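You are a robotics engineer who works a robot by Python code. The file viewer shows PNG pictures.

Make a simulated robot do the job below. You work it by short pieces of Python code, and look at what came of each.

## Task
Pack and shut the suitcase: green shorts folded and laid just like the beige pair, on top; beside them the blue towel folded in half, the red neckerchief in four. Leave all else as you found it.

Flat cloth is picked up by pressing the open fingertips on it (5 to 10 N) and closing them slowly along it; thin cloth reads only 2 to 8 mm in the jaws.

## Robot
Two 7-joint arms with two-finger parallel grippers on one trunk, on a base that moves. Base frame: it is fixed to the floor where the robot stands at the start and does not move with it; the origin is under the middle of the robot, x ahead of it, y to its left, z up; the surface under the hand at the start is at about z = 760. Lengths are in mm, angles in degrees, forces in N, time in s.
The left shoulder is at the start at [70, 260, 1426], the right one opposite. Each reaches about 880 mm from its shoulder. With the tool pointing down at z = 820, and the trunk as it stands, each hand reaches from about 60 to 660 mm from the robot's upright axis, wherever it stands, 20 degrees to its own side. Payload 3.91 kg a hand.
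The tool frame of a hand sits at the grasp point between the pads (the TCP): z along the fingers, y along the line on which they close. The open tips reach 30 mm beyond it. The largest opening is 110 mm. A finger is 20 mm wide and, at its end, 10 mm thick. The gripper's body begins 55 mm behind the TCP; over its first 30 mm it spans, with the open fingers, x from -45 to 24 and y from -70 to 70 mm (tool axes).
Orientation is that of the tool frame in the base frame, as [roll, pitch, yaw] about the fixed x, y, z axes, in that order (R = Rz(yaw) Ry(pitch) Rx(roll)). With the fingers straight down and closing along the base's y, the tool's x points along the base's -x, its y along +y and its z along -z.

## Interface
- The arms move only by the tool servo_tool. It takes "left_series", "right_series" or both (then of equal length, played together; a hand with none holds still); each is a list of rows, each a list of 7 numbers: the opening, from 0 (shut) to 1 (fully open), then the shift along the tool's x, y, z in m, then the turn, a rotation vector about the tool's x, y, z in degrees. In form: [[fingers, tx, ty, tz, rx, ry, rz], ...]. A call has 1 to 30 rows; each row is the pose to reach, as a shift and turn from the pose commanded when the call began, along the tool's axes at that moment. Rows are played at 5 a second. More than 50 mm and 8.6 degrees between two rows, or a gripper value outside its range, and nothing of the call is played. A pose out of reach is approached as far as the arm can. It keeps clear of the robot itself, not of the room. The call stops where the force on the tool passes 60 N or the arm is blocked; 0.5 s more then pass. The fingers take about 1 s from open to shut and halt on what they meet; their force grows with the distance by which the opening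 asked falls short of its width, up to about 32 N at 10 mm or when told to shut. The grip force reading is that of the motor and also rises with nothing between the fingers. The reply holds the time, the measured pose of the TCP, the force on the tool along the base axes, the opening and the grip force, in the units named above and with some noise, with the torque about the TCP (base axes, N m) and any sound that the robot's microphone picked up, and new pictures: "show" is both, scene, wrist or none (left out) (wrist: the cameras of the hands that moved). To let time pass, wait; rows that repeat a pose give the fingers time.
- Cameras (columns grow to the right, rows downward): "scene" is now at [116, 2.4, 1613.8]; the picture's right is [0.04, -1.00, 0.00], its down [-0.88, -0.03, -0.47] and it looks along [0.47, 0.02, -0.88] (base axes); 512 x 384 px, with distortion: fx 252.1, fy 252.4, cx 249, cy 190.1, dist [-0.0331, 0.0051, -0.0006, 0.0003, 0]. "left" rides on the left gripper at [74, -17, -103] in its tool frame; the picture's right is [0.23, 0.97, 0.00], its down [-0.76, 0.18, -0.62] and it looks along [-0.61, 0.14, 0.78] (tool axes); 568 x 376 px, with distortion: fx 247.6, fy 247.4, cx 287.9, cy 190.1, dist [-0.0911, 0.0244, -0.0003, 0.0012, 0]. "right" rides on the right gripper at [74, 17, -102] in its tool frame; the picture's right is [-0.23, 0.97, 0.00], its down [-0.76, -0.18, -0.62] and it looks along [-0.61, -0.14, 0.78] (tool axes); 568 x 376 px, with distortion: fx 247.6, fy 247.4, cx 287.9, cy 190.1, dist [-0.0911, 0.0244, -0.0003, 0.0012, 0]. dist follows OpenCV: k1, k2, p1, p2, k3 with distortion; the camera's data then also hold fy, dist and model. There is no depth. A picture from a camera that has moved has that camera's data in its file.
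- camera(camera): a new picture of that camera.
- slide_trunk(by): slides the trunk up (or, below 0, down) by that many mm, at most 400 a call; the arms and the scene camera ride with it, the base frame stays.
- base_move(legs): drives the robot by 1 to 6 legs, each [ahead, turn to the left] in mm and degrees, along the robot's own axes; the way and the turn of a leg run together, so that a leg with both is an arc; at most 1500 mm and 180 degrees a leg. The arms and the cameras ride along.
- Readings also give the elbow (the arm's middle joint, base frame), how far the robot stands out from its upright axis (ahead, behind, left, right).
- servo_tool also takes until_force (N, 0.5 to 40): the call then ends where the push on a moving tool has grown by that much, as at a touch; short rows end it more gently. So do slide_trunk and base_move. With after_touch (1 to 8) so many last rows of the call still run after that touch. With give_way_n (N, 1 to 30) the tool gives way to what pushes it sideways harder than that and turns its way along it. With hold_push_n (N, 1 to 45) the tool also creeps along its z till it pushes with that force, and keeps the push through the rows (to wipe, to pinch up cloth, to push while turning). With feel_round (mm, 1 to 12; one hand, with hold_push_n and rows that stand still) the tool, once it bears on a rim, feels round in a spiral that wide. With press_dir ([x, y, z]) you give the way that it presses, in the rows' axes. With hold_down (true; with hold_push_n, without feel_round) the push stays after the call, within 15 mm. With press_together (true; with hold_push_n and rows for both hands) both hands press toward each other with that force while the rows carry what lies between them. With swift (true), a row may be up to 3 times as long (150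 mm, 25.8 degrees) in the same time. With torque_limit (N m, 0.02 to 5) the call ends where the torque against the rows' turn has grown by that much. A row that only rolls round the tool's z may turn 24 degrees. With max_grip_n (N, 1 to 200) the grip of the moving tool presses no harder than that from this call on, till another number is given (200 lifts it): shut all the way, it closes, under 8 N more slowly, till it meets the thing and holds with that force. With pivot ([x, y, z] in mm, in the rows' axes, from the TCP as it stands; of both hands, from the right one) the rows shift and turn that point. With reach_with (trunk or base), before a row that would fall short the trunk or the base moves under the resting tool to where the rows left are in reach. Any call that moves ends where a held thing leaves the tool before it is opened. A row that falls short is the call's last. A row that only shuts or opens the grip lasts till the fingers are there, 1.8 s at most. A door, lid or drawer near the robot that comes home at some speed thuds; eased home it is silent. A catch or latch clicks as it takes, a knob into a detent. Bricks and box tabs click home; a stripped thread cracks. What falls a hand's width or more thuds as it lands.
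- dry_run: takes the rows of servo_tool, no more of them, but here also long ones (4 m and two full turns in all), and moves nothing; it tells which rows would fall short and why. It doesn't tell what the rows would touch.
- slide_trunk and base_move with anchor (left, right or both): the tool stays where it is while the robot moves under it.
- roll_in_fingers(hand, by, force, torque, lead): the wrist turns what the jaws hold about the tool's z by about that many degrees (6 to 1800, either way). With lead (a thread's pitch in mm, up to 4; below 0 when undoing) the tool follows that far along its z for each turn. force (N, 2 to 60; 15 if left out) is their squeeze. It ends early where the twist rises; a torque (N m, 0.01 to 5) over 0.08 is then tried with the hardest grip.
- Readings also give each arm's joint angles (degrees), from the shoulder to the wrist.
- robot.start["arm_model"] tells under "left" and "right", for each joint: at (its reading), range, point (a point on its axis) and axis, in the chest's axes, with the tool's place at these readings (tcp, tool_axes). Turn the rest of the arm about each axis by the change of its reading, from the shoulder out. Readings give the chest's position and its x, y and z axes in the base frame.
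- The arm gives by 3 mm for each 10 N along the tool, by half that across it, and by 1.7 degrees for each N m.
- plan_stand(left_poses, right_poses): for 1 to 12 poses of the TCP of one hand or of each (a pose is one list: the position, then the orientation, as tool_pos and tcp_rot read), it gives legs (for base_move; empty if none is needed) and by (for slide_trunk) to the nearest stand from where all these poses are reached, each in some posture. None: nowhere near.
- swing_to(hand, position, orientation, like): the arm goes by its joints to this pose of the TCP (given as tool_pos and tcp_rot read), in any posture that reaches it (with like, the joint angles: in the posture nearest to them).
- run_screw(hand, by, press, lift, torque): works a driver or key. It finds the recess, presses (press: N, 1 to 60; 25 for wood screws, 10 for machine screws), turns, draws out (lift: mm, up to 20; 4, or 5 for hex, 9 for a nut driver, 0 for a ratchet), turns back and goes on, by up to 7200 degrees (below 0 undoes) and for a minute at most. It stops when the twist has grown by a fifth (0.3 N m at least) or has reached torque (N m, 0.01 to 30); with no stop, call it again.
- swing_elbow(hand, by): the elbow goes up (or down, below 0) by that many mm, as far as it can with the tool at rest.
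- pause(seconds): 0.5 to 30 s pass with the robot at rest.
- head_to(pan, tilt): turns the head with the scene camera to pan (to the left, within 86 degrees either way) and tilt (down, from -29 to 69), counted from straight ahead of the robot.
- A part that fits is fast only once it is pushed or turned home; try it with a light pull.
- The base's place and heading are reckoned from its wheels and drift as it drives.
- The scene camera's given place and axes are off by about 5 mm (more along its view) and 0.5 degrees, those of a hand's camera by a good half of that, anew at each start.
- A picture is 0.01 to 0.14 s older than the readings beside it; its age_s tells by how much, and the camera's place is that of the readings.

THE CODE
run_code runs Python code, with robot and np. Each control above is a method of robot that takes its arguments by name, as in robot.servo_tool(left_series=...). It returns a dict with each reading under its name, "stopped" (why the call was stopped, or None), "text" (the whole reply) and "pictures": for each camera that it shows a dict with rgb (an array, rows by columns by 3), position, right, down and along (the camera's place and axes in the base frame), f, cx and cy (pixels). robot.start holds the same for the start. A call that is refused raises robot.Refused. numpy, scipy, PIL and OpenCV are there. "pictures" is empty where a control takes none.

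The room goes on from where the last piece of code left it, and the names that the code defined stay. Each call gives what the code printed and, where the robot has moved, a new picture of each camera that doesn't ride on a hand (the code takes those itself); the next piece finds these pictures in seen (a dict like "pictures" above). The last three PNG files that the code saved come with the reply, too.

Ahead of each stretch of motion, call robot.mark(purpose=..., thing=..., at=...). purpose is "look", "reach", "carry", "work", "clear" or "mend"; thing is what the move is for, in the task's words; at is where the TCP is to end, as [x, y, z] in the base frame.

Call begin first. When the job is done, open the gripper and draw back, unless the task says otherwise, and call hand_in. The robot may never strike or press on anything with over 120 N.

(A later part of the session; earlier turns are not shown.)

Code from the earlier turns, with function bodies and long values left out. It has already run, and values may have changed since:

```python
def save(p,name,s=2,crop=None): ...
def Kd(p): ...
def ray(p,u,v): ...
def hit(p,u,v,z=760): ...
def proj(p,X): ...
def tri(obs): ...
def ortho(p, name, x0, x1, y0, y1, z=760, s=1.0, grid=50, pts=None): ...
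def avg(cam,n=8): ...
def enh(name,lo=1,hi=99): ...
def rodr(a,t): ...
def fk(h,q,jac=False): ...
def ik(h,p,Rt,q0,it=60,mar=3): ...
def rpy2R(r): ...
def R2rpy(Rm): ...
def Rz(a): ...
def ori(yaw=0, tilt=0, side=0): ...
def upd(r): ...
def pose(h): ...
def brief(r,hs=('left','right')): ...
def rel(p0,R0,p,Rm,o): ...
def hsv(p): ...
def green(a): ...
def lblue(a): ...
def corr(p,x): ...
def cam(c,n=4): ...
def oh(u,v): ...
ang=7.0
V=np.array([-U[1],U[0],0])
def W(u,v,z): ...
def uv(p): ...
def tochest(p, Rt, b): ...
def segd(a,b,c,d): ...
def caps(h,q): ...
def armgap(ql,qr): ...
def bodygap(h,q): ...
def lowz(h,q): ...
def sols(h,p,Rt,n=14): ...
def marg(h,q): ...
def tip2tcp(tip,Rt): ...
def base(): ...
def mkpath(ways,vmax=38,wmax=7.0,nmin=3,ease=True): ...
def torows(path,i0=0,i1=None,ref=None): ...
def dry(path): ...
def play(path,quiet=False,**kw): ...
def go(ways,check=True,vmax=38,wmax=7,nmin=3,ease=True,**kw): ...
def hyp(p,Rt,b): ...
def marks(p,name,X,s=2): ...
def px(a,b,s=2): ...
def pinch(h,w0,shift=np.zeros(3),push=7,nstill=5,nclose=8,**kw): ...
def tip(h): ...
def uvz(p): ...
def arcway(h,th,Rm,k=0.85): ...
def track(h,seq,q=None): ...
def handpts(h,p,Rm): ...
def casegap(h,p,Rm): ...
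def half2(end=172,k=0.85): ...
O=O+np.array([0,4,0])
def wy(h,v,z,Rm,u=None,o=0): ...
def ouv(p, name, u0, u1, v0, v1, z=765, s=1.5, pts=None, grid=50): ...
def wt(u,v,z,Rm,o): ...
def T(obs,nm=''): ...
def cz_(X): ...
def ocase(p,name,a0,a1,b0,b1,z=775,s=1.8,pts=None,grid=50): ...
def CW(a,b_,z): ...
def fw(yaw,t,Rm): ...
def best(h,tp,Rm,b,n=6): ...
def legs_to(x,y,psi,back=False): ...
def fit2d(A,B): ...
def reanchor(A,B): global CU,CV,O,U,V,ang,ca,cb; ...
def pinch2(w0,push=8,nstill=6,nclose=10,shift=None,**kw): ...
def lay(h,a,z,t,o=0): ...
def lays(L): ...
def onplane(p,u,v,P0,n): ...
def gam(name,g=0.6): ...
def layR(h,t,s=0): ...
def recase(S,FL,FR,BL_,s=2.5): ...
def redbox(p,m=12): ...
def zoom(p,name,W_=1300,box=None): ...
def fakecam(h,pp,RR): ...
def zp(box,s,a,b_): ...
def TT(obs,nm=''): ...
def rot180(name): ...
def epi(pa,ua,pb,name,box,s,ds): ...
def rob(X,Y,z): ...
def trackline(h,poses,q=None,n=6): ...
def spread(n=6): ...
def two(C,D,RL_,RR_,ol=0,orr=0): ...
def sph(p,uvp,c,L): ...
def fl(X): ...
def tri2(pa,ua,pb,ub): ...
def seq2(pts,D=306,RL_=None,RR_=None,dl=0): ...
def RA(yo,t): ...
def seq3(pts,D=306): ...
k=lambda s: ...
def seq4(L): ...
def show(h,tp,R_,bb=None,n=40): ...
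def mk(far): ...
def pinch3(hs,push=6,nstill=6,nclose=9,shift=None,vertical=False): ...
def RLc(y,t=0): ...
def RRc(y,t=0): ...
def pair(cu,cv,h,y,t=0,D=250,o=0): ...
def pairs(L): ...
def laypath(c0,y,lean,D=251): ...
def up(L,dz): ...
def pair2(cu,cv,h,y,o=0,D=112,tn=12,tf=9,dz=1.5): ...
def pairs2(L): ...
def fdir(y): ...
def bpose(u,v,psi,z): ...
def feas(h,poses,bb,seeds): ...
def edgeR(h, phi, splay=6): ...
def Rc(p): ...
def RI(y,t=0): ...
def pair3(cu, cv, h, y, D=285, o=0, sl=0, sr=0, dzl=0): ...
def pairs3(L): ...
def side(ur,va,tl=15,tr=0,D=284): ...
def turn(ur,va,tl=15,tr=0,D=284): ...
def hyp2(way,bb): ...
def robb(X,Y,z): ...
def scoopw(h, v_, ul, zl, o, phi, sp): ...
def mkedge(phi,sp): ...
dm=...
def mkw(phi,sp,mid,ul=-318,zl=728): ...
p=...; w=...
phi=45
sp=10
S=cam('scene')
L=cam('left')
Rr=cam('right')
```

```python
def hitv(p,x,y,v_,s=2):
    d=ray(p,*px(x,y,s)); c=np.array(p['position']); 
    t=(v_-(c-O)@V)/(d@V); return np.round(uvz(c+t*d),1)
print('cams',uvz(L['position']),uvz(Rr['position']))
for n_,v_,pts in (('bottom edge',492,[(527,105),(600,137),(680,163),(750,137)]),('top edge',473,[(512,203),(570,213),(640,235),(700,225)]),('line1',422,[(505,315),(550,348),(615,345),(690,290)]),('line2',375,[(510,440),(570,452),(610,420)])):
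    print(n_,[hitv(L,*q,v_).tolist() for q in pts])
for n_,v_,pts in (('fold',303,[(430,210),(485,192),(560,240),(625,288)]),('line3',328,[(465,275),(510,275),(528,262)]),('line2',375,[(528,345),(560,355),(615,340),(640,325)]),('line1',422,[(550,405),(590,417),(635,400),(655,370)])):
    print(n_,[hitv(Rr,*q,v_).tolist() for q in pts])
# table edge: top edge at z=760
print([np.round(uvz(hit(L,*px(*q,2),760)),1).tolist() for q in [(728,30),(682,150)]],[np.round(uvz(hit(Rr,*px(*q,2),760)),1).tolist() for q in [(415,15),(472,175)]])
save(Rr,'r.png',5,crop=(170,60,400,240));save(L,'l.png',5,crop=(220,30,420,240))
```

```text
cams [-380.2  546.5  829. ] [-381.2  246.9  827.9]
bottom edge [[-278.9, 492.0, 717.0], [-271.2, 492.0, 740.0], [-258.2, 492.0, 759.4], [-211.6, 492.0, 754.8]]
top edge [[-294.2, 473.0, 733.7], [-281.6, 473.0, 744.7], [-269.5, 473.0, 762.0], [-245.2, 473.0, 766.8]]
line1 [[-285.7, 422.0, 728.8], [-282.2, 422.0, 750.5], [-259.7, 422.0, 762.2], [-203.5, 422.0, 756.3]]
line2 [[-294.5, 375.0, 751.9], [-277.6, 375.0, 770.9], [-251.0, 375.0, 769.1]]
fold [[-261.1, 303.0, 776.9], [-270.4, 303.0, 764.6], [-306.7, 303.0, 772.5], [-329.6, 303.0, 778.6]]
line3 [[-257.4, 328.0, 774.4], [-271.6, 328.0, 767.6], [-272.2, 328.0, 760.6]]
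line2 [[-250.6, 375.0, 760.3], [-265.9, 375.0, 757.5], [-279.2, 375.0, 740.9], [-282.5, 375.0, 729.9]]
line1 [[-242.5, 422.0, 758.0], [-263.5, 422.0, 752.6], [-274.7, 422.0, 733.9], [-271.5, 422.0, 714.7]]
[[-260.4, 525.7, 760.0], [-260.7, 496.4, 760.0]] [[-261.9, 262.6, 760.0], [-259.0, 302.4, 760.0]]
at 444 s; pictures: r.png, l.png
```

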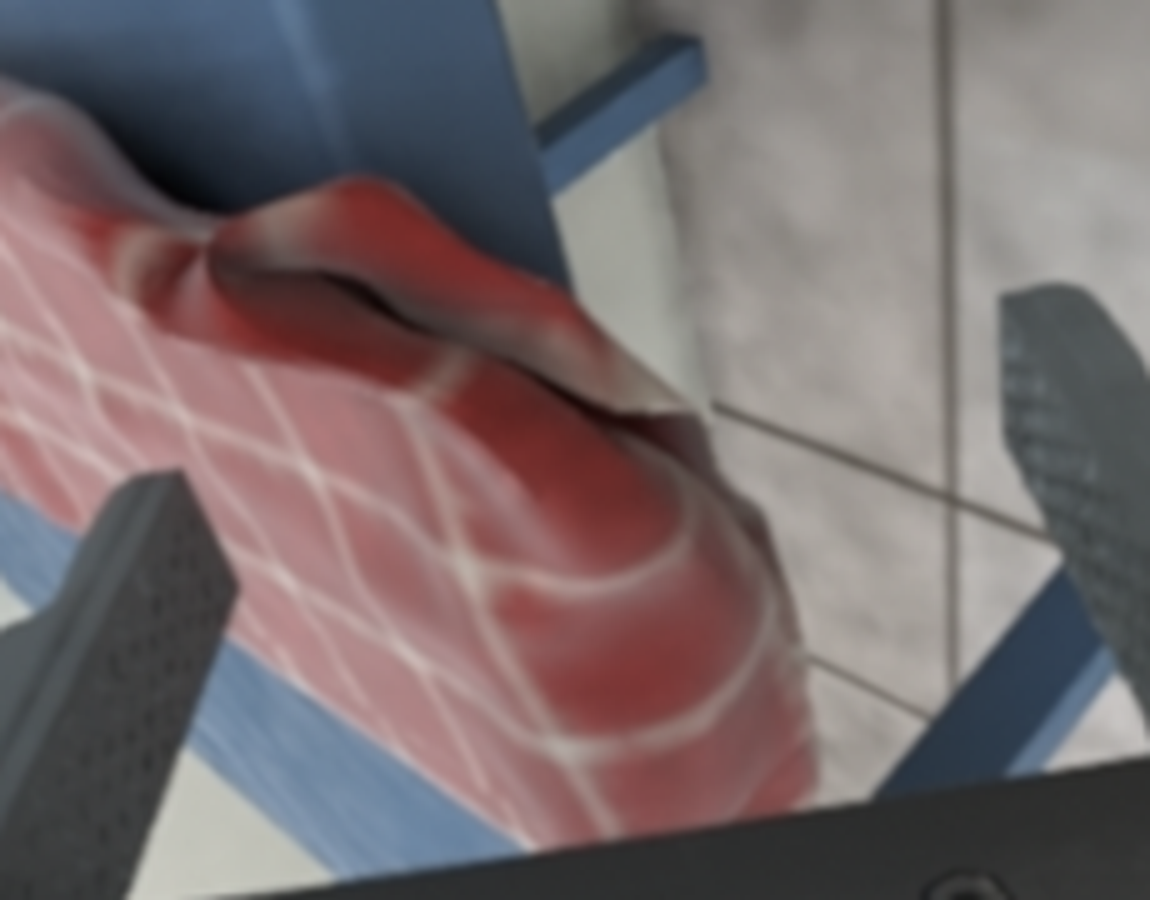

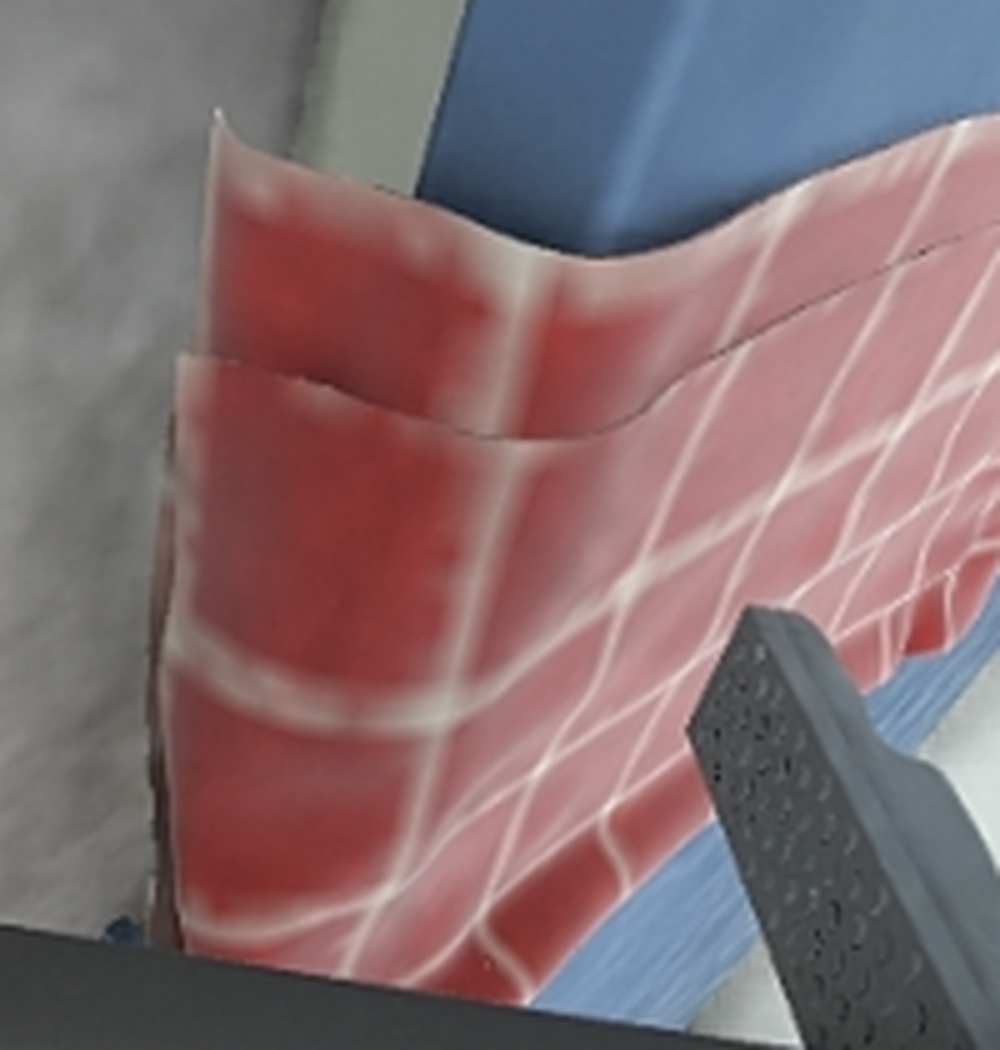

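```python
robot.mark(purpose='reach',thing='red neckerchief',at=[float(x) for x in W(-285,392,765)])
AL=[(-290,700,108),(-263,695,108),(-266,704,100),(-279,714,85),(-289,732,60),(-291,747,40)]
AR=[(-292,702,108),(-267,702,108),(-268,712,100),(-274,722,85),(-281,734,60),(-283,748,40)]
w={'left':[scoopw('left',445,*q,phi,sp) for q in AL],'right':[scoopw('right',338,*q,phi,sp) for q in AR]}
r=go(w,vmax=12)
L=cam('left');Rr=cam('right')
save(L,'l.png',2);save(Rr,'r.png',2)
print(uvz(tip('left')),uvz(tip('right')))
```

```text
t 446.8 stopped None base [-151.1, 165.1, 13.2] chest z 1422.1
  left [223.4, 304.6, 782.4] [134.9, 7.1, 88.5] F [1.0, 0.3, 0.1] open 40.0 0.1 q [35.2, 14.6, -122.3, 77.6, 36.2, -49.8, -7.0] elb [38.0, 549.0, 1108.0]
  right [241.6, 188.4, 783.0] [-134.6, 7.0, -77.6] F [0.2, 0.5, 1.3] open 40.5 0.1 q [43.7, 6.6, -140.2, 78.6, 30.3, -70.6, 26.5] elb [220.0, -39.0, 1132.0]
  # left joints allow a turn about the tool's z of: [190.0, -260.0]
  # right joints allow a turn about the tool's z of: [250.0, -220.0]
  rows 13 err {'left': [-0.0, -0.9, 0.4], 'right': [-0.7, -0.9, -0.0]}
[-277.1  444.2  761.4] [-269.7  337.2  762.1]
at 447 s; pictures: scene, l.png, r.png
```

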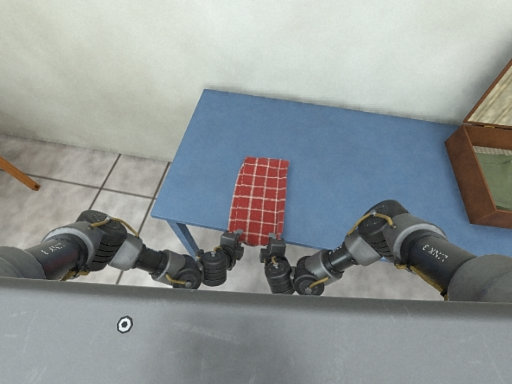

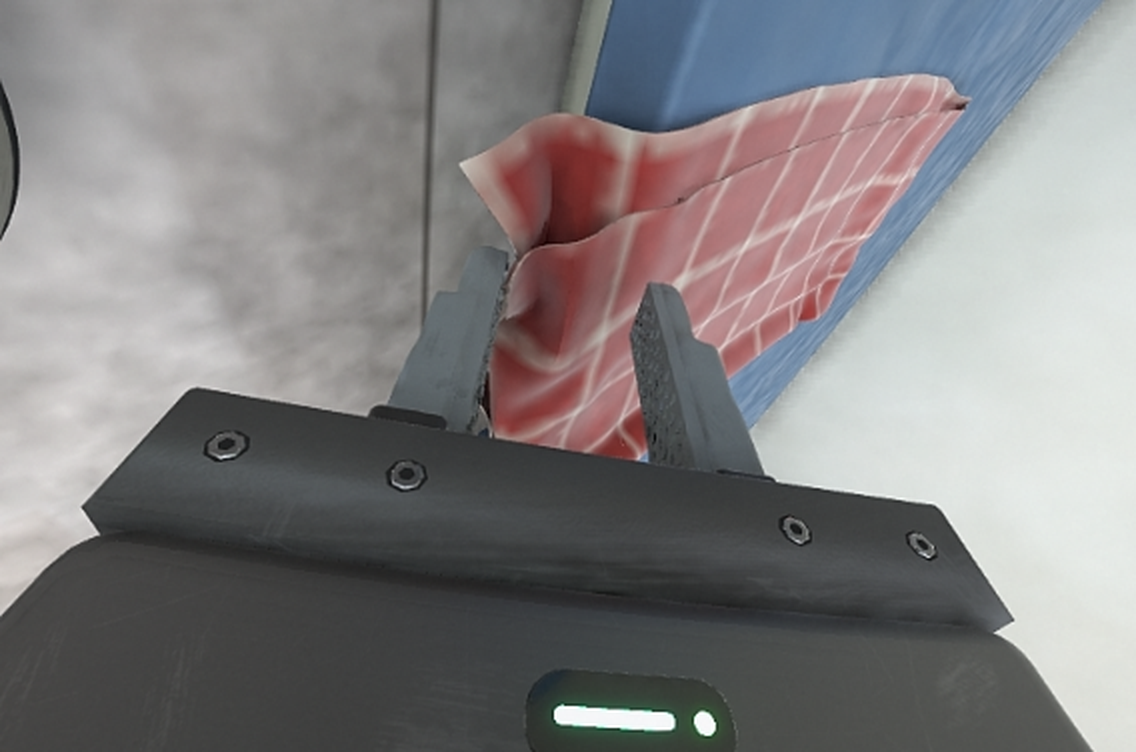

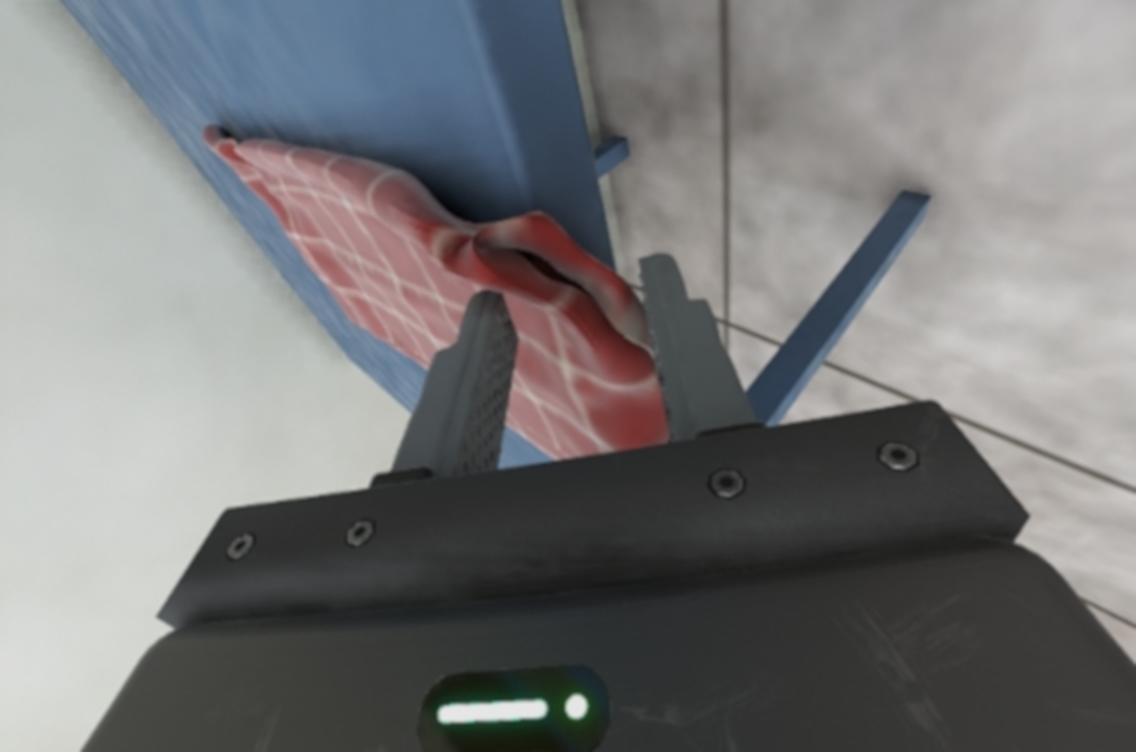

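```python
S=cam('scene',8)
save(Rr,'r.png',6,crop=(210,80,380,240));save(L,'l.png',6,crop=(200,40,380,240));save(S,'s.png',9,crop=(205,200,310,275))
```

```text
at 447 s; pictures: r.png, l.png, s.png
```

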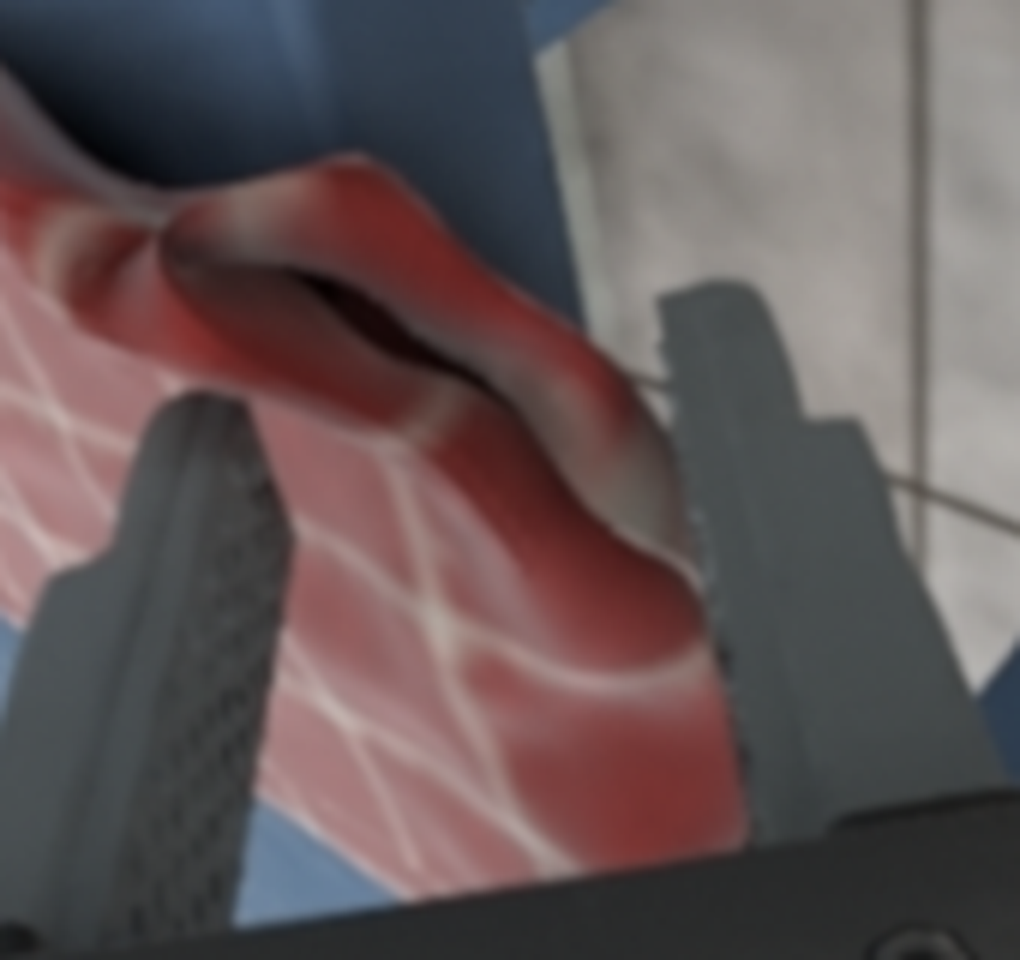

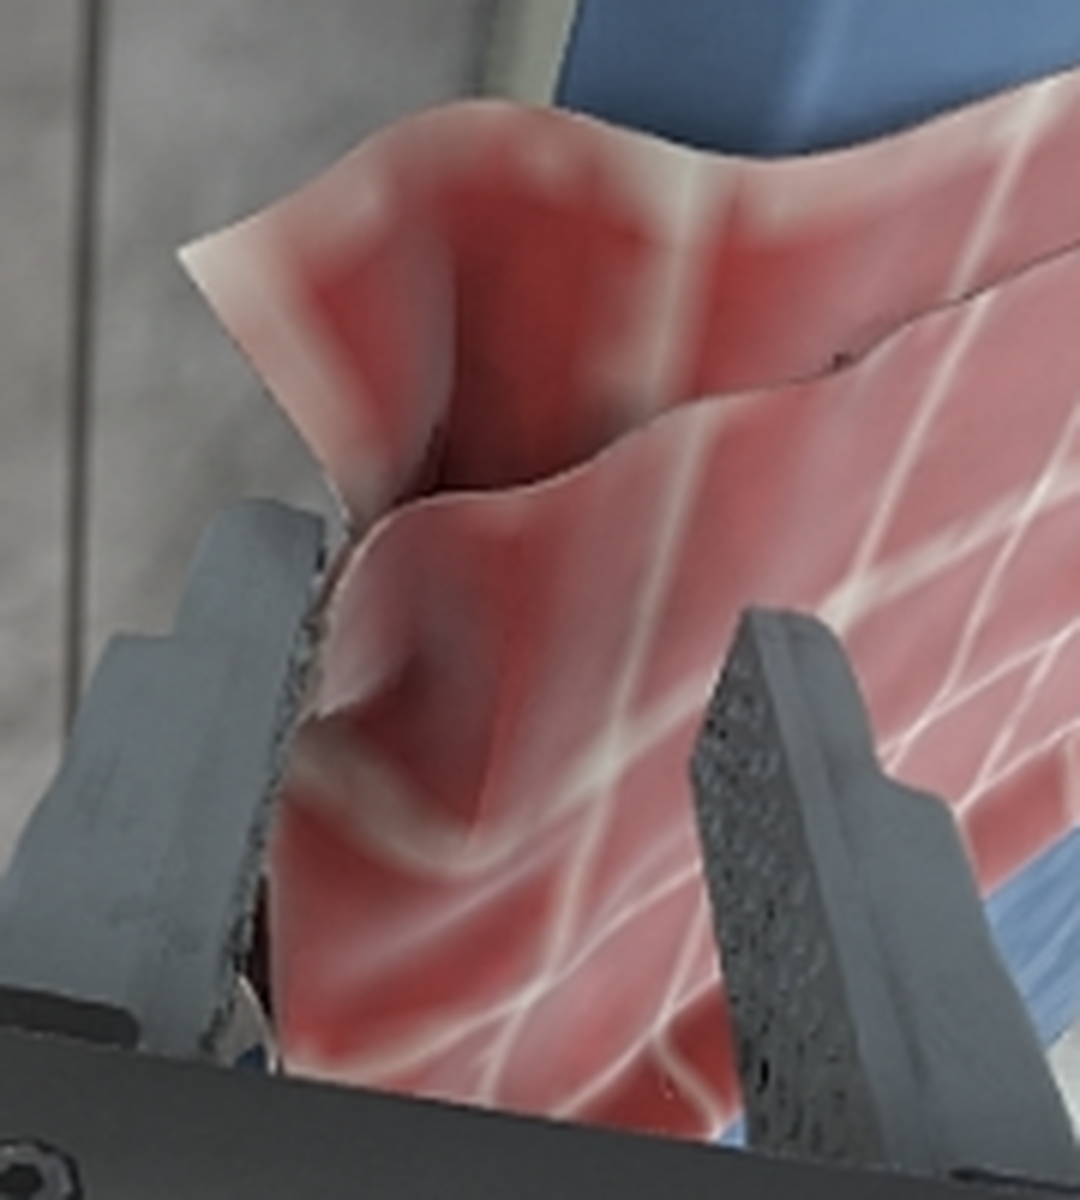

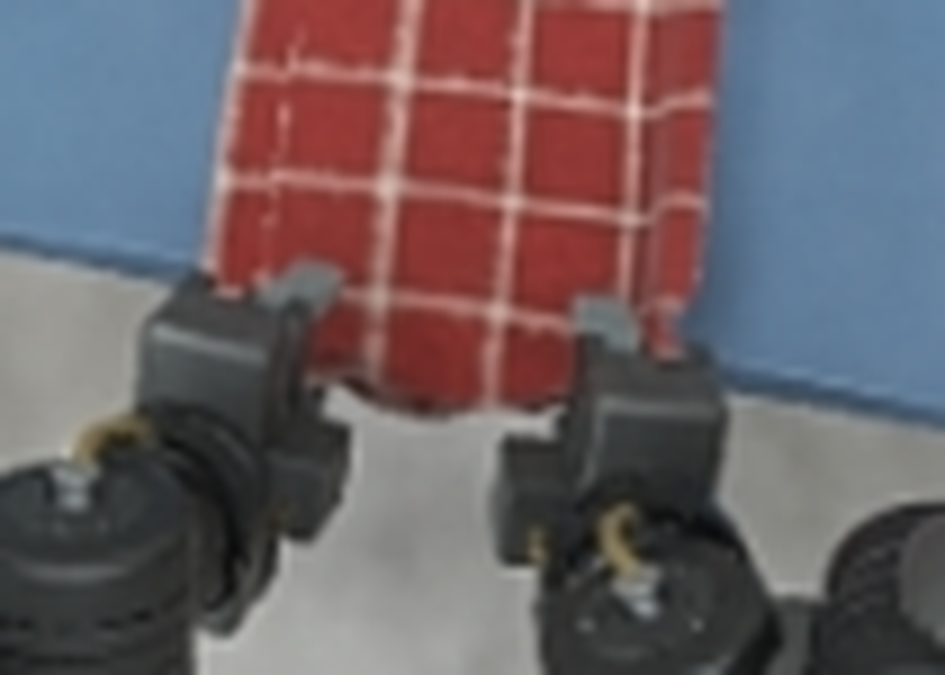

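```python
def hz(p,x,y,v_,s,c): return hitv(p,x+c[0]*s,y+c[1]*s,v_,s)
for q in [(320,715),(350,540),(400,505),(180,252),(455,250),(490,100),(295,760),(460,865),(615,765)]:
    print('L',q,[hz(L,*q,v_,6,(200,40)).tolist() for v_ in (420,440,460,485)])
for q in [(160,230),(350,160),(400,440),(470,385),(690,540),(440,630),(600,690),(705,650)]:
    print('R',q,[hz(Rr,*q,v_,6,(210,80)).tolist() for v_ in (305,328,350,372)])
ouv(S,'o.png',-340,-150,270,520,z=755,s=4.5,grid=20)
```

```text
L (320, 715) [[-282.0, 420.0, 739.1], [-297.1, 440.0, 755.1], [-312.3, 460.0, 771.2], [-331.2, 485.0, 791.2]]
L (350, 540) [[-257.9, 420.0, 713.7], [-277.2, 440.0, 734.1], [-296.4, 460.0, 754.4], [-320.4, 485.0, 779.9]]
L (400, 505) [[-246.6, 420.0, 710.4], [-267.8, 440.0, 731.3], [-288.9, 460.0, 752.2], [-315.3, 485.0, 778.4]]
L (180, 252) [[-235.6, 420.0, 639.2], [-258.6, 440.0, 672.2], [-281.7, 460.0, 705.2], [-310.4, 485.0, 746.5]]
L (455, 250) [[-188.3, 420.0, 653.8], [-219.4, 440.0, 684.3], [-250.4, 460.0, 714.9], [-289.2, 485.0, 753.0]]
L (490, 100) [[-134.5, 420.0, 602.2], [-174.7, 440.0, 641.5], [-214.9, 460.0, 680.8], [-265.1, 485.0, 729.9]]
L (295, 760) [[-289.0, 420.0, 743.6], [-302.9, 440.0, 758.9], [-316.9, 460.0, 774.2], [-334.3, 485.0, 793.3]]
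L (460, 865) [[-283.0, 420.0, 765.6], [-297.9, 440.0, 777.2], [-312.9, 460.0, 788.7], [-331.6, 485.0, 803.1]]
L (615, 765) [[-255.9, 420.0, 763.2], [-275.5, 440.0, 775.1], [-295.0, 460.0, 787.1], [-319.5, 485.0, 802.0]]
R (160, 230) [[-256.4, 305.0, 778.1], [-216.9, 328.0, 758.6], [-179.1, 350.0, 739.8], [-141.4, 372.0, 721.1]]
R (350, 160) [[-265.5, 305.0, 763.0], [-229.3, 328.0, 737.9], [-194.7, 350.0, 713.8], [-160.1, 372.0, 689.8]]
R (400, 440) [[-296.8, 305.0, 787.8], [-272.0, 328.0, 771.8], [-248.3, 350.0, 756.4], [-224.6, 372.0, 741.1]]
R (470, 385) [[-297.2, 305.0, 781.1], [-272.6, 328.0, 762.6], [-249.1, 350.0, 744.9], [-225.5, 372.0, 727.2]]
R (690, 540) [[-319.9, 305.0, 785.6], [-303.6, 328.0, 768.7], [-288.0, 350.0, 752.6], [-272.4, 372.0, 736.5]]
R (440, 630) [[-311.5, 305.0, 799.1], [-292.2, 328.0, 787.2], [-273.6, 350.0, 775.8], [-255.1, 372.0, 764.4]]
R (600, 690) [[-322.7, 305.0, 797.5], [-307.4, 328.0, 785.0], [-292.8, 350.0, 773.0], [-278.2, 372.0, 761.1]]
R (705, 650) [[-325.9, 305.0, 792.1], [-311.8, 328.0, 777.6], [-298.3, 350.0, 763.7], [-284.8, 372.0, 749.9]]
at 447 s; pictures: o.png
```

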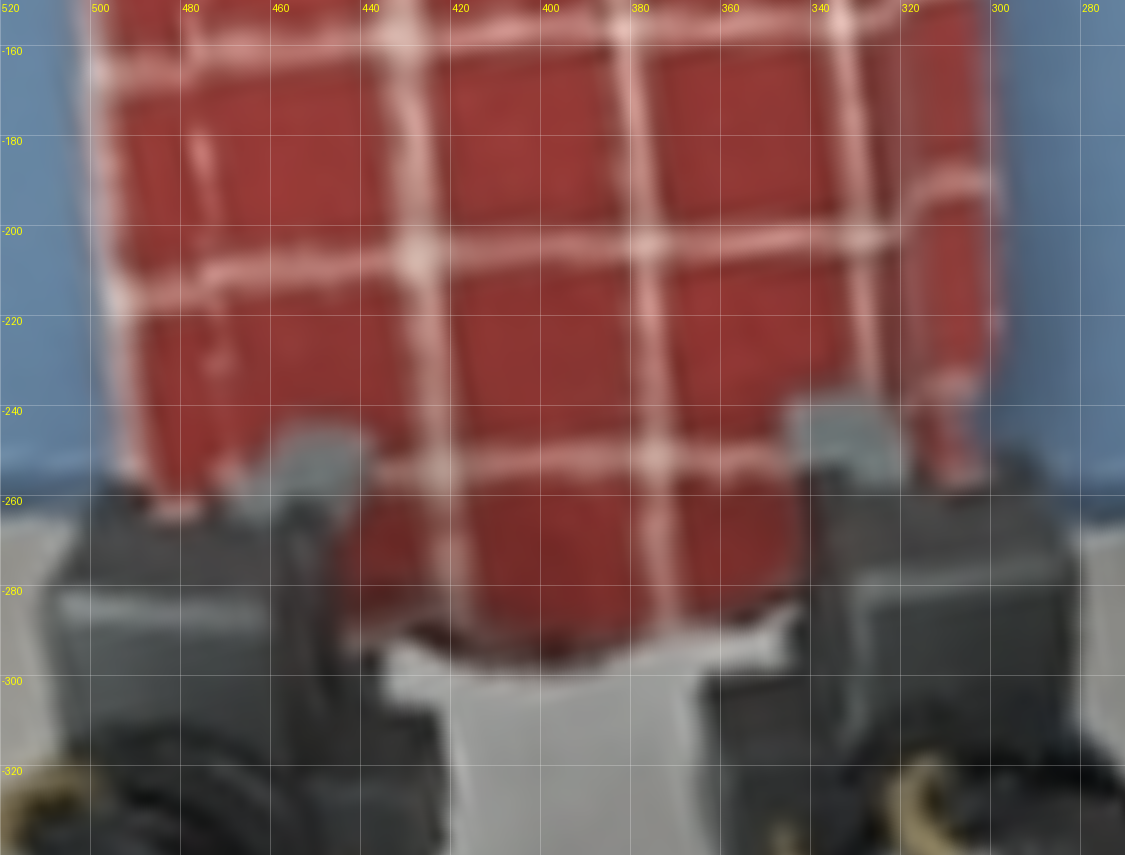

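```python
robot.mark(purpose='reach',thing='red neckerchief',at=[float(x) for x in W(-275,364,780)])
w={'right':[scoopw('right',342,-286,724,76,phi,12),scoopw('right',358,-276,713,88,phi,15),scoopw('right',364,-267,718,82,phi,16),scoopw('right',364,-268,735,58,phi,16),scoopw('right',364,-271,749,38,phi,16)]}
r=go(w,vmax=12)
L=cam('left');Rr=cam('right')
save(Rr,'r.png',6,crop=(210,80,380,240));save(L,'l.png',6,crop=(200,40,380,240))
print(uvz(tip('left')),uvz(tip('right')))
```

```text
t 448.7 stopped None base [-151.1, 165.1, 13.2] chest z 1421.9
  right [252.1, 213.2, 783.1] [-133.7, 11.2, -73.0] F [0.5, 0.1, 1.6] open 37.6 0.0 q [38.4, 9.4, -130.5, 74.6, 38.4, -58.5, 10.1] elb [198.0, -60.0, 1114.0]
  # right joints allow a turn about the tool's z of: [250.0, -210.0]
  rows 8 err {'right': [0.2, -0.0, 0.3]}
[-277.3  444.3  761.7] [-257.4  364.   762.8]
at 449 s; pictures: scene, r.png, l.png
```

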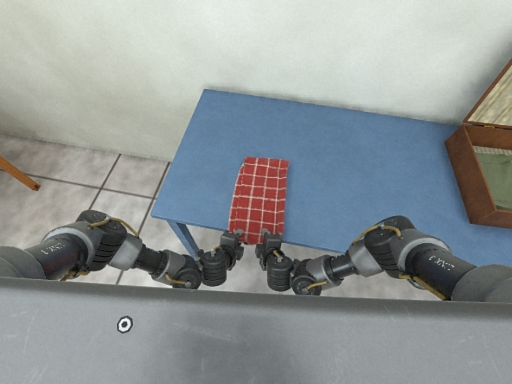

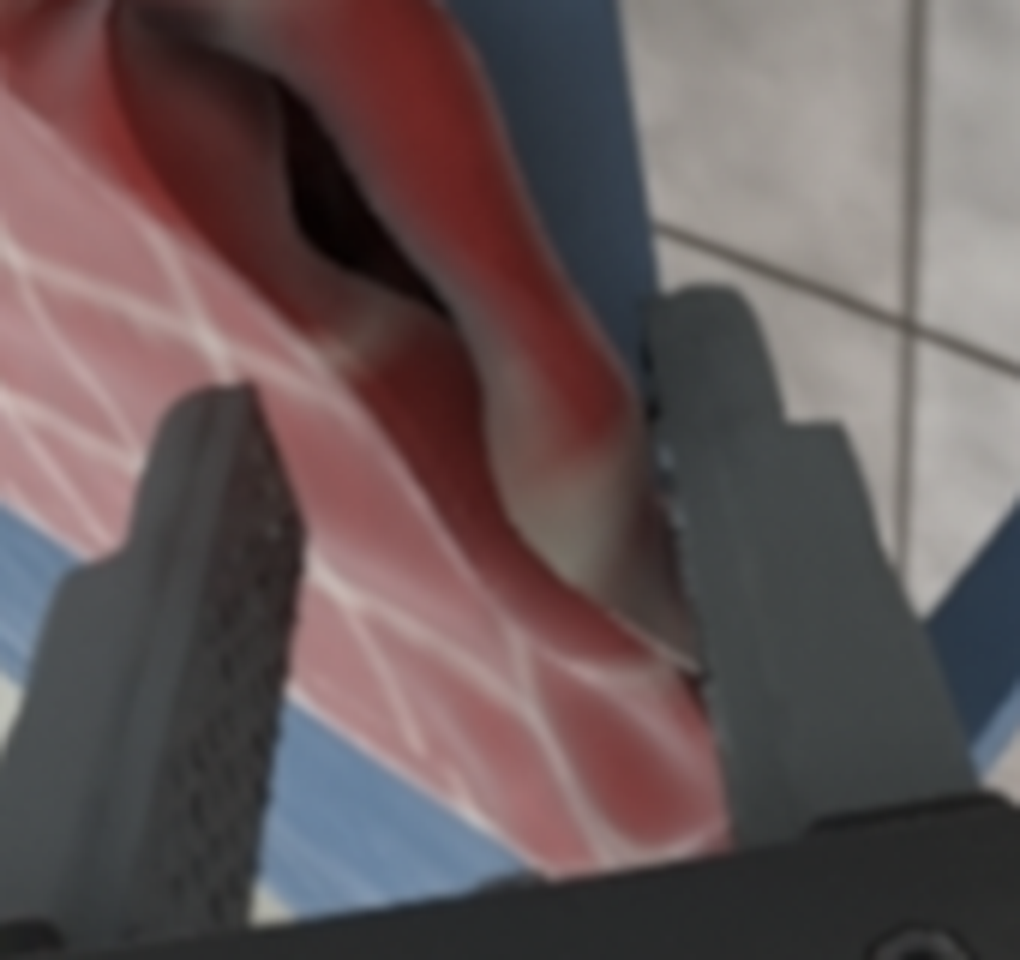

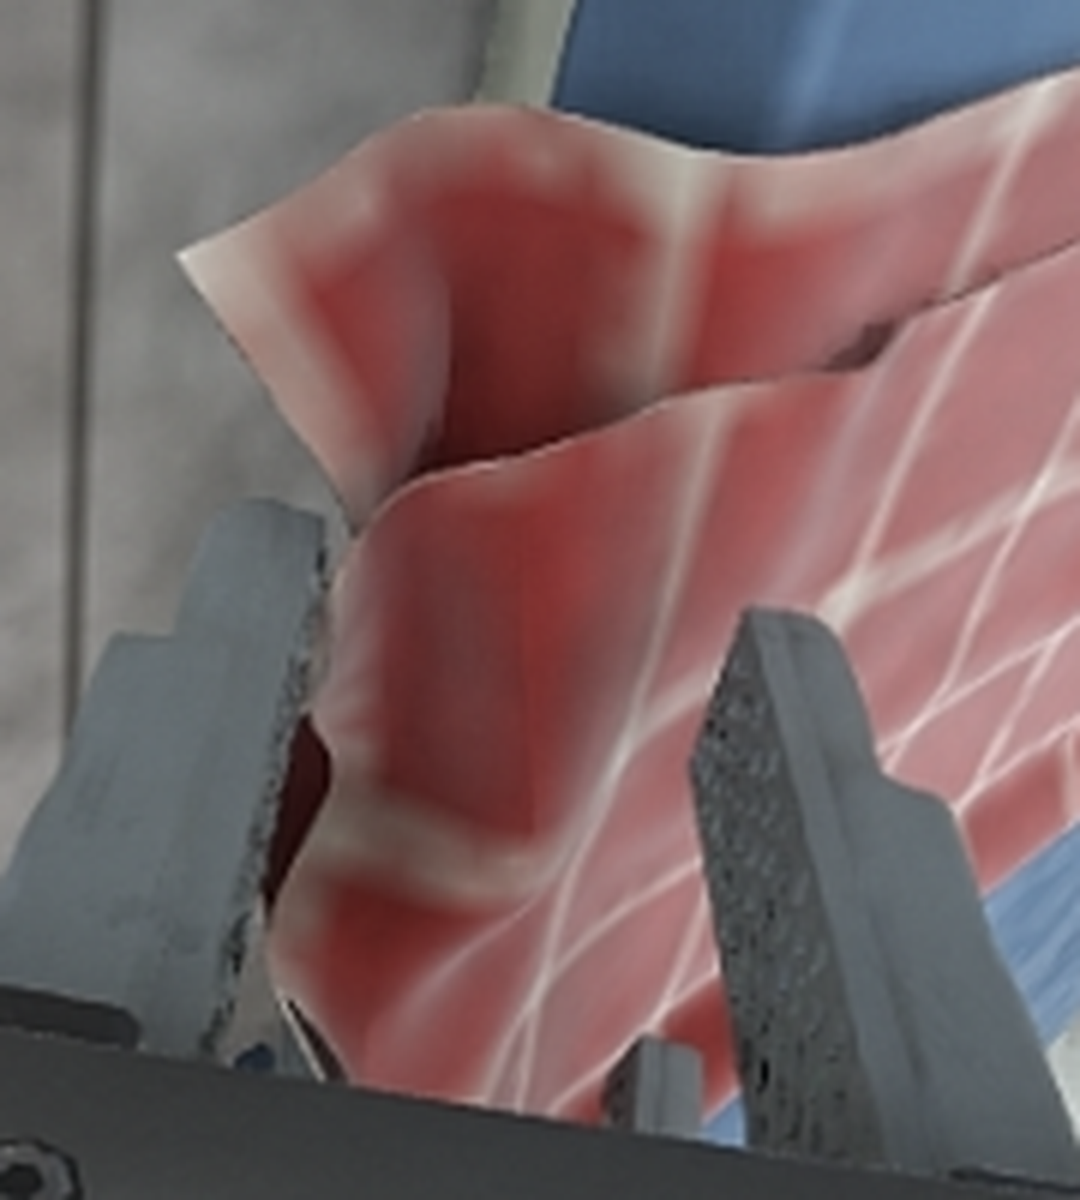

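```python
robot.mark(purpose='reach',thing='red neckerchief',at=[float(x) for x in W(-288,405,790)])
w={'left':[scoopw('left',445,-280,755,24,phi,10),scoopw('left',445,-273,763,10,phi,10),scoopw('left',445,-269,768,0,phi,10)],
   'right':[scoopw('right',364,-269,757,22,phi,16),scoopw('right',364,-267,764,10,phi,16),scoopw('right',364,-265,768,0,phi,16)]}
p=mkpath(w,5,7,3,False)
for h in p: p[h]+= [p[h][-1]]*3
r=play(p)
L=cam('left');Rr=cam('right')
save(Rr,'r.png',2);save(L,'l.png',2)
print(uvz(tip('left')),uvz(tip('right')))
```

```text
t 450.1 stopped None base [-151.1, 165.1, 13.2] chest z 1422.4
  left [230.6, 306.1, 789.2] [134.5, 7.0, 87.9] F [-0.1, -0.1, 0.1] open 2.6 31.7 q [36.2, 15.1, -122.1, 78.6, 35.7, -49.6, -7.3] elb [42.0, 553.0, 1112.0]
  right [244.5, 212.5, 787.9] [-133.7, 11.2, -73.0] F [0.5, 1.2, 1.0] open 2.7 31.8 q [35.9, 10.6, -127.3, 75.9, 42.4, -57.8, 3.1] elb [187.0, -69.0, 1106.0]
  # left joints allow a turn about the tool's z of: [190.0, -260.0]
  # right joints allow a turn about the tool's z of: [250.0, -210.0]
  rows 6 err {'left': [-0.7, -0.1, 0.3], 'right': [-0.0, -0.0, -0.5]}
[-269.7  444.9  768.3] [-265.   364.   767.6]
at 450 s; pictures: scene, r.png, l.png
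```

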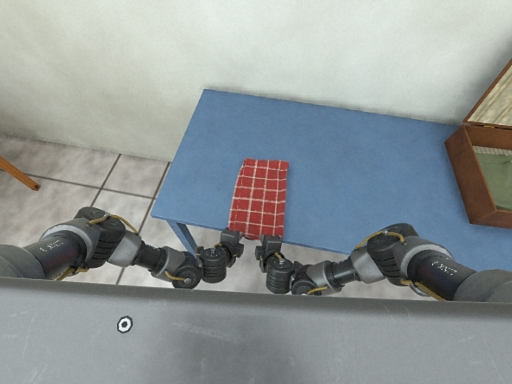

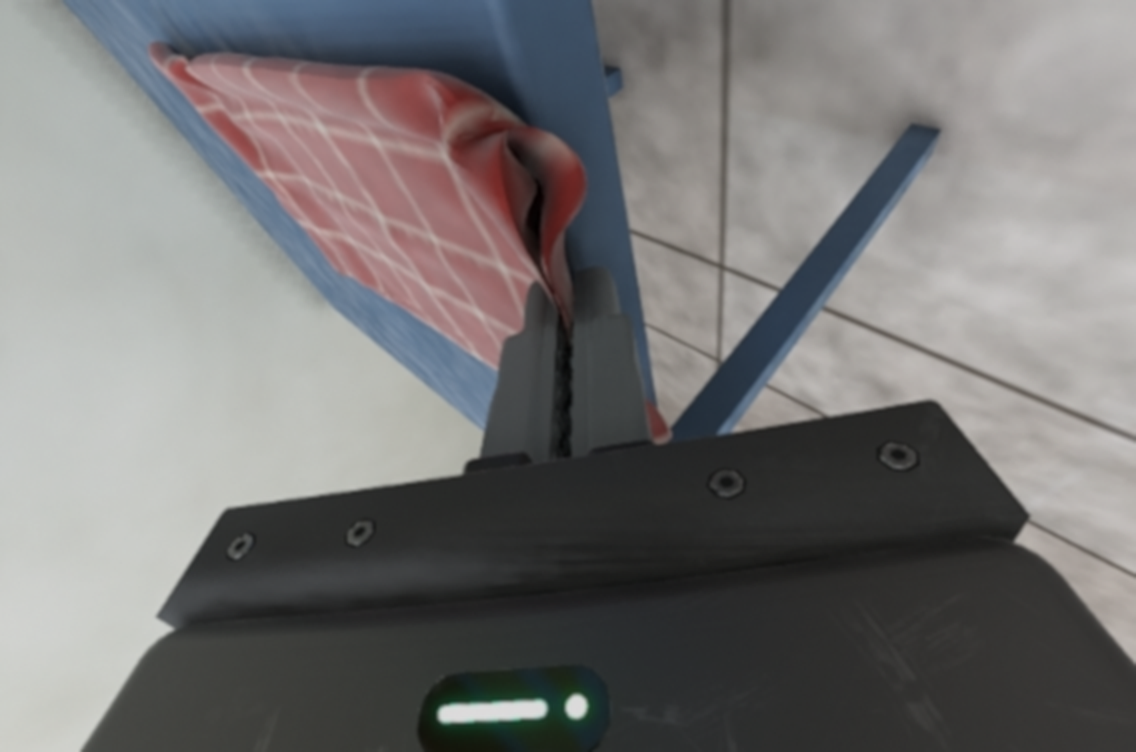

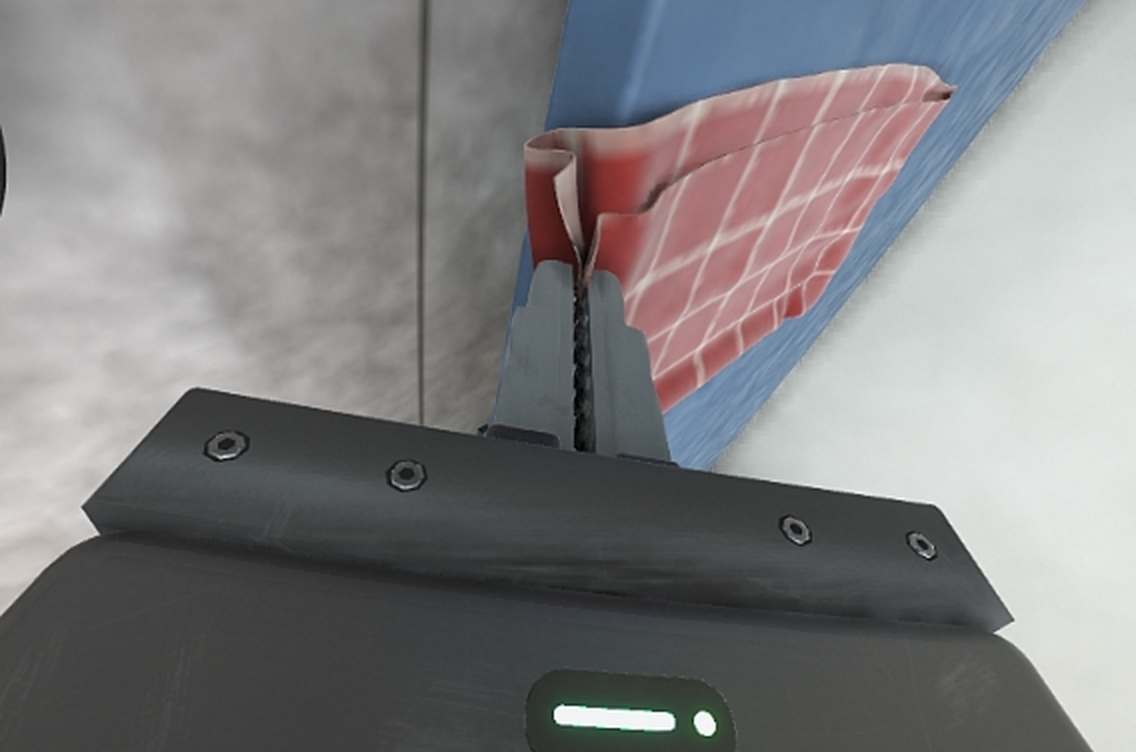

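```python
save(Rr,'r.png',8,crop=(230,50,340,190));save(L,'l.png',8,crop=(240,50,350,190))
def lw(u,z,ph,dv=0): return (wt(u,445+dv,z,edgeR('left',ph,10),0),wt(u+2,364+dv,z,edgeR('right',ph,16),0))
def lws(Ls):
    q=[lw(*x) for x in Ls]; return {'left':[a for a,_ in q],'right':[c for _,c in q]}
for Ls in ([(-255,820,50),(-200,930,65),(-120,1030,80),(-60,1110,88),(-60,1160,90)],[(-255,820,50),(-200,930,65),(-150,1030,80),(-120,1110,88),(-120,1260,90)]):
    p=mkpath(lws(Ls));print(len(p['left']),dry(p))
```

```text
15 every row is in reach
18 every row is in reach
at 450 s; pictures: scene, r.png, l.png
```

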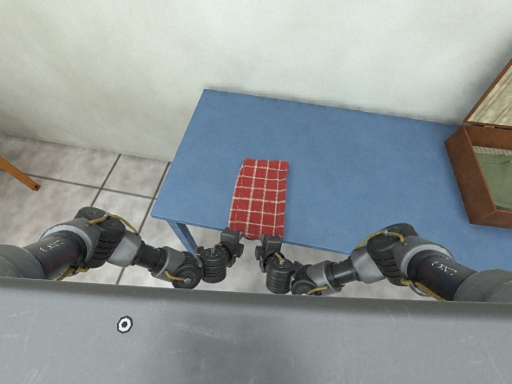

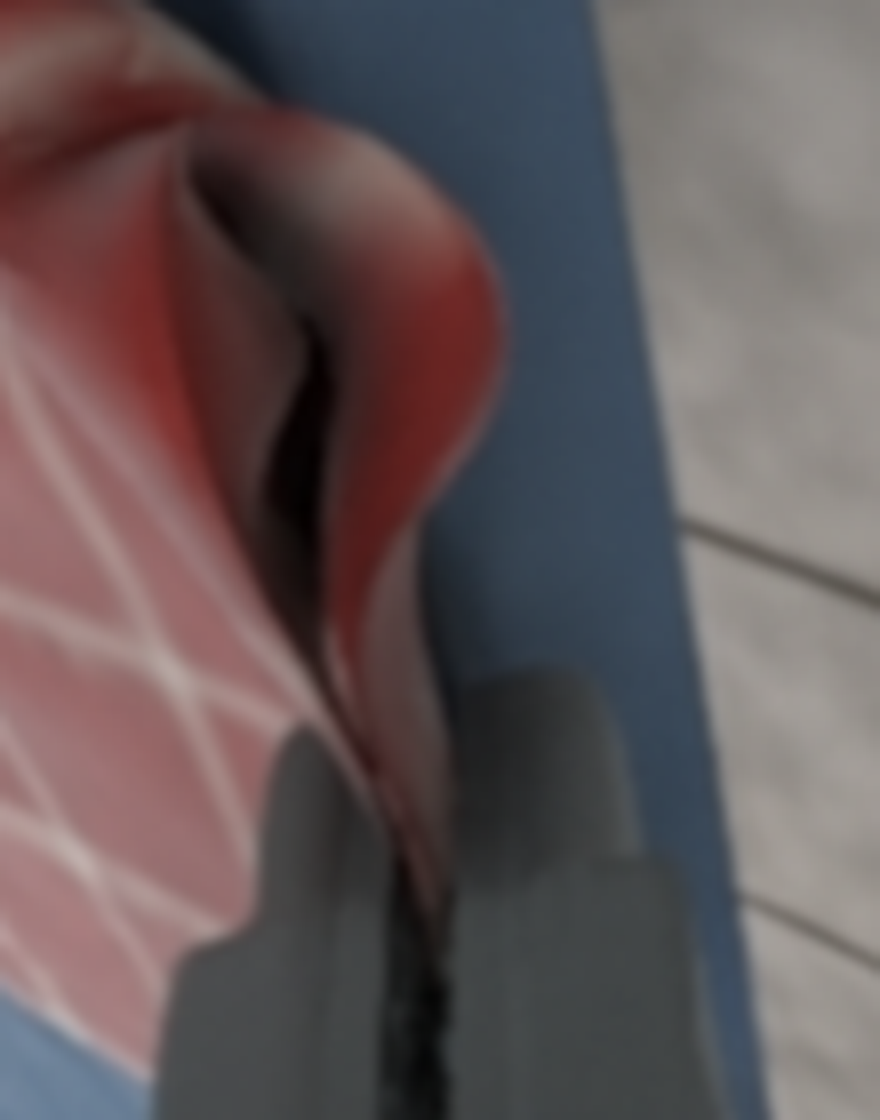

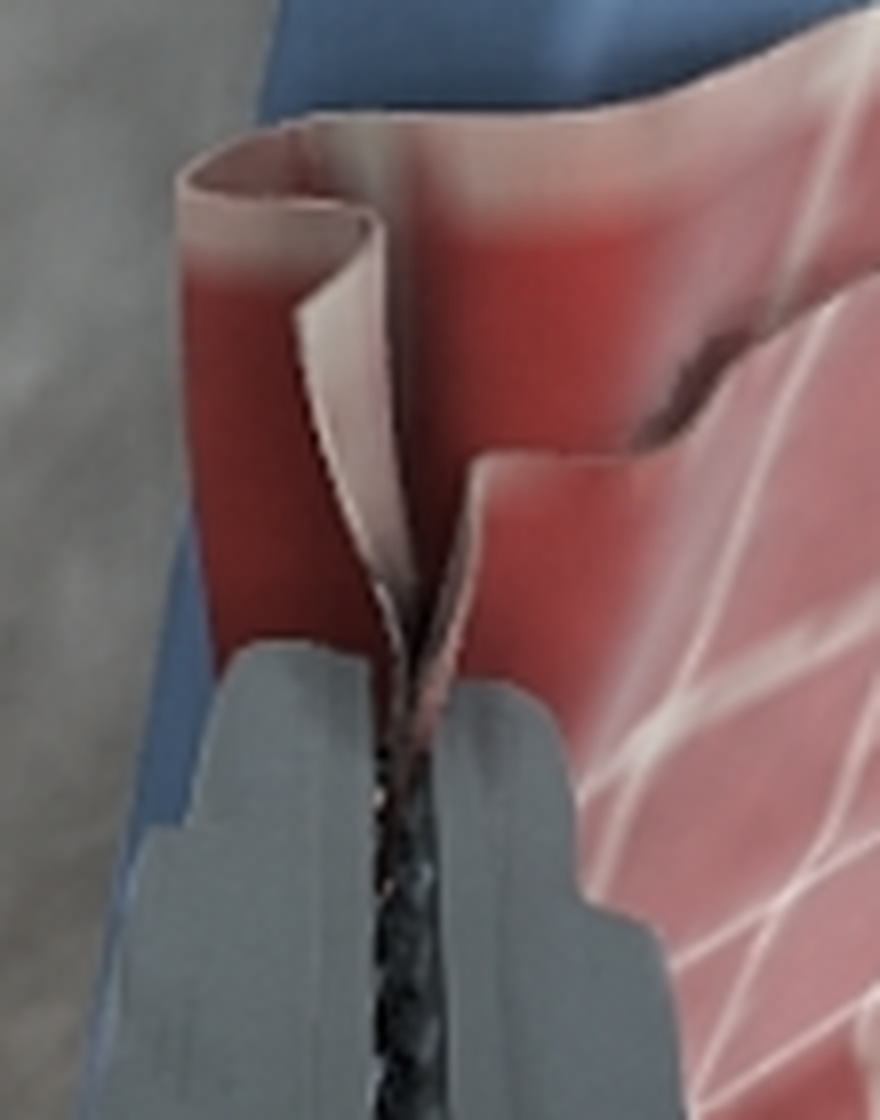

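```python
robot.mark(purpose='carry',thing='red neckerchief',at=[float(x) for x in W(-190,405,945)])
r=go(lws([(-250,820,52),(-185,915,68)]),vmax=22)
S=cam('scene');L=cam('left');Rr=cam('right')
save(S,'s.png',5,crop=(160,120,360,300));save(Rr,'r.png',2);save(L,'l.png',2)
print(uvz(tip('left')),uvz(tip('right')))
```

```text
t 452.6 stopped None base [-151.1, 165.1, 13.2] chest z 1422.4
  left [324.8, 315.9, 943.5] [157.6, 9.6, 92.0] F [0.3, -1.4, 0.4] open 2.6 32.1 q [43.4, 15.9, -66.9, 91.3, -63.7, -54.1, 33.5] elb [98.0, 569.0, 1161.0]
  right [335.6, 221.0, 941.6] [-157.3, 14.7, -78.7] F [0.3, 2.0, 0.4] open 2.7 32.2 q [31.6, 16.6, -52.8, 96.4, -62.3, -63.1, 33.9] elb [201.0, -106.0, 1118.0]
  # left joints allow a turn about the tool's z of: [250.0, -250.0]
  # right joints allow a turn about the tool's z of: [230.0, -260.0]
  rows 10 err {'left': [0.1, 1.0, 1.1], 'right': [-0.1, -0.1, -0.1]}
[-184.7  445.9  916.2] [-183.2  363.9  914.8]
at 453 s; pictures: scene, s.png, r.png, l.png
```

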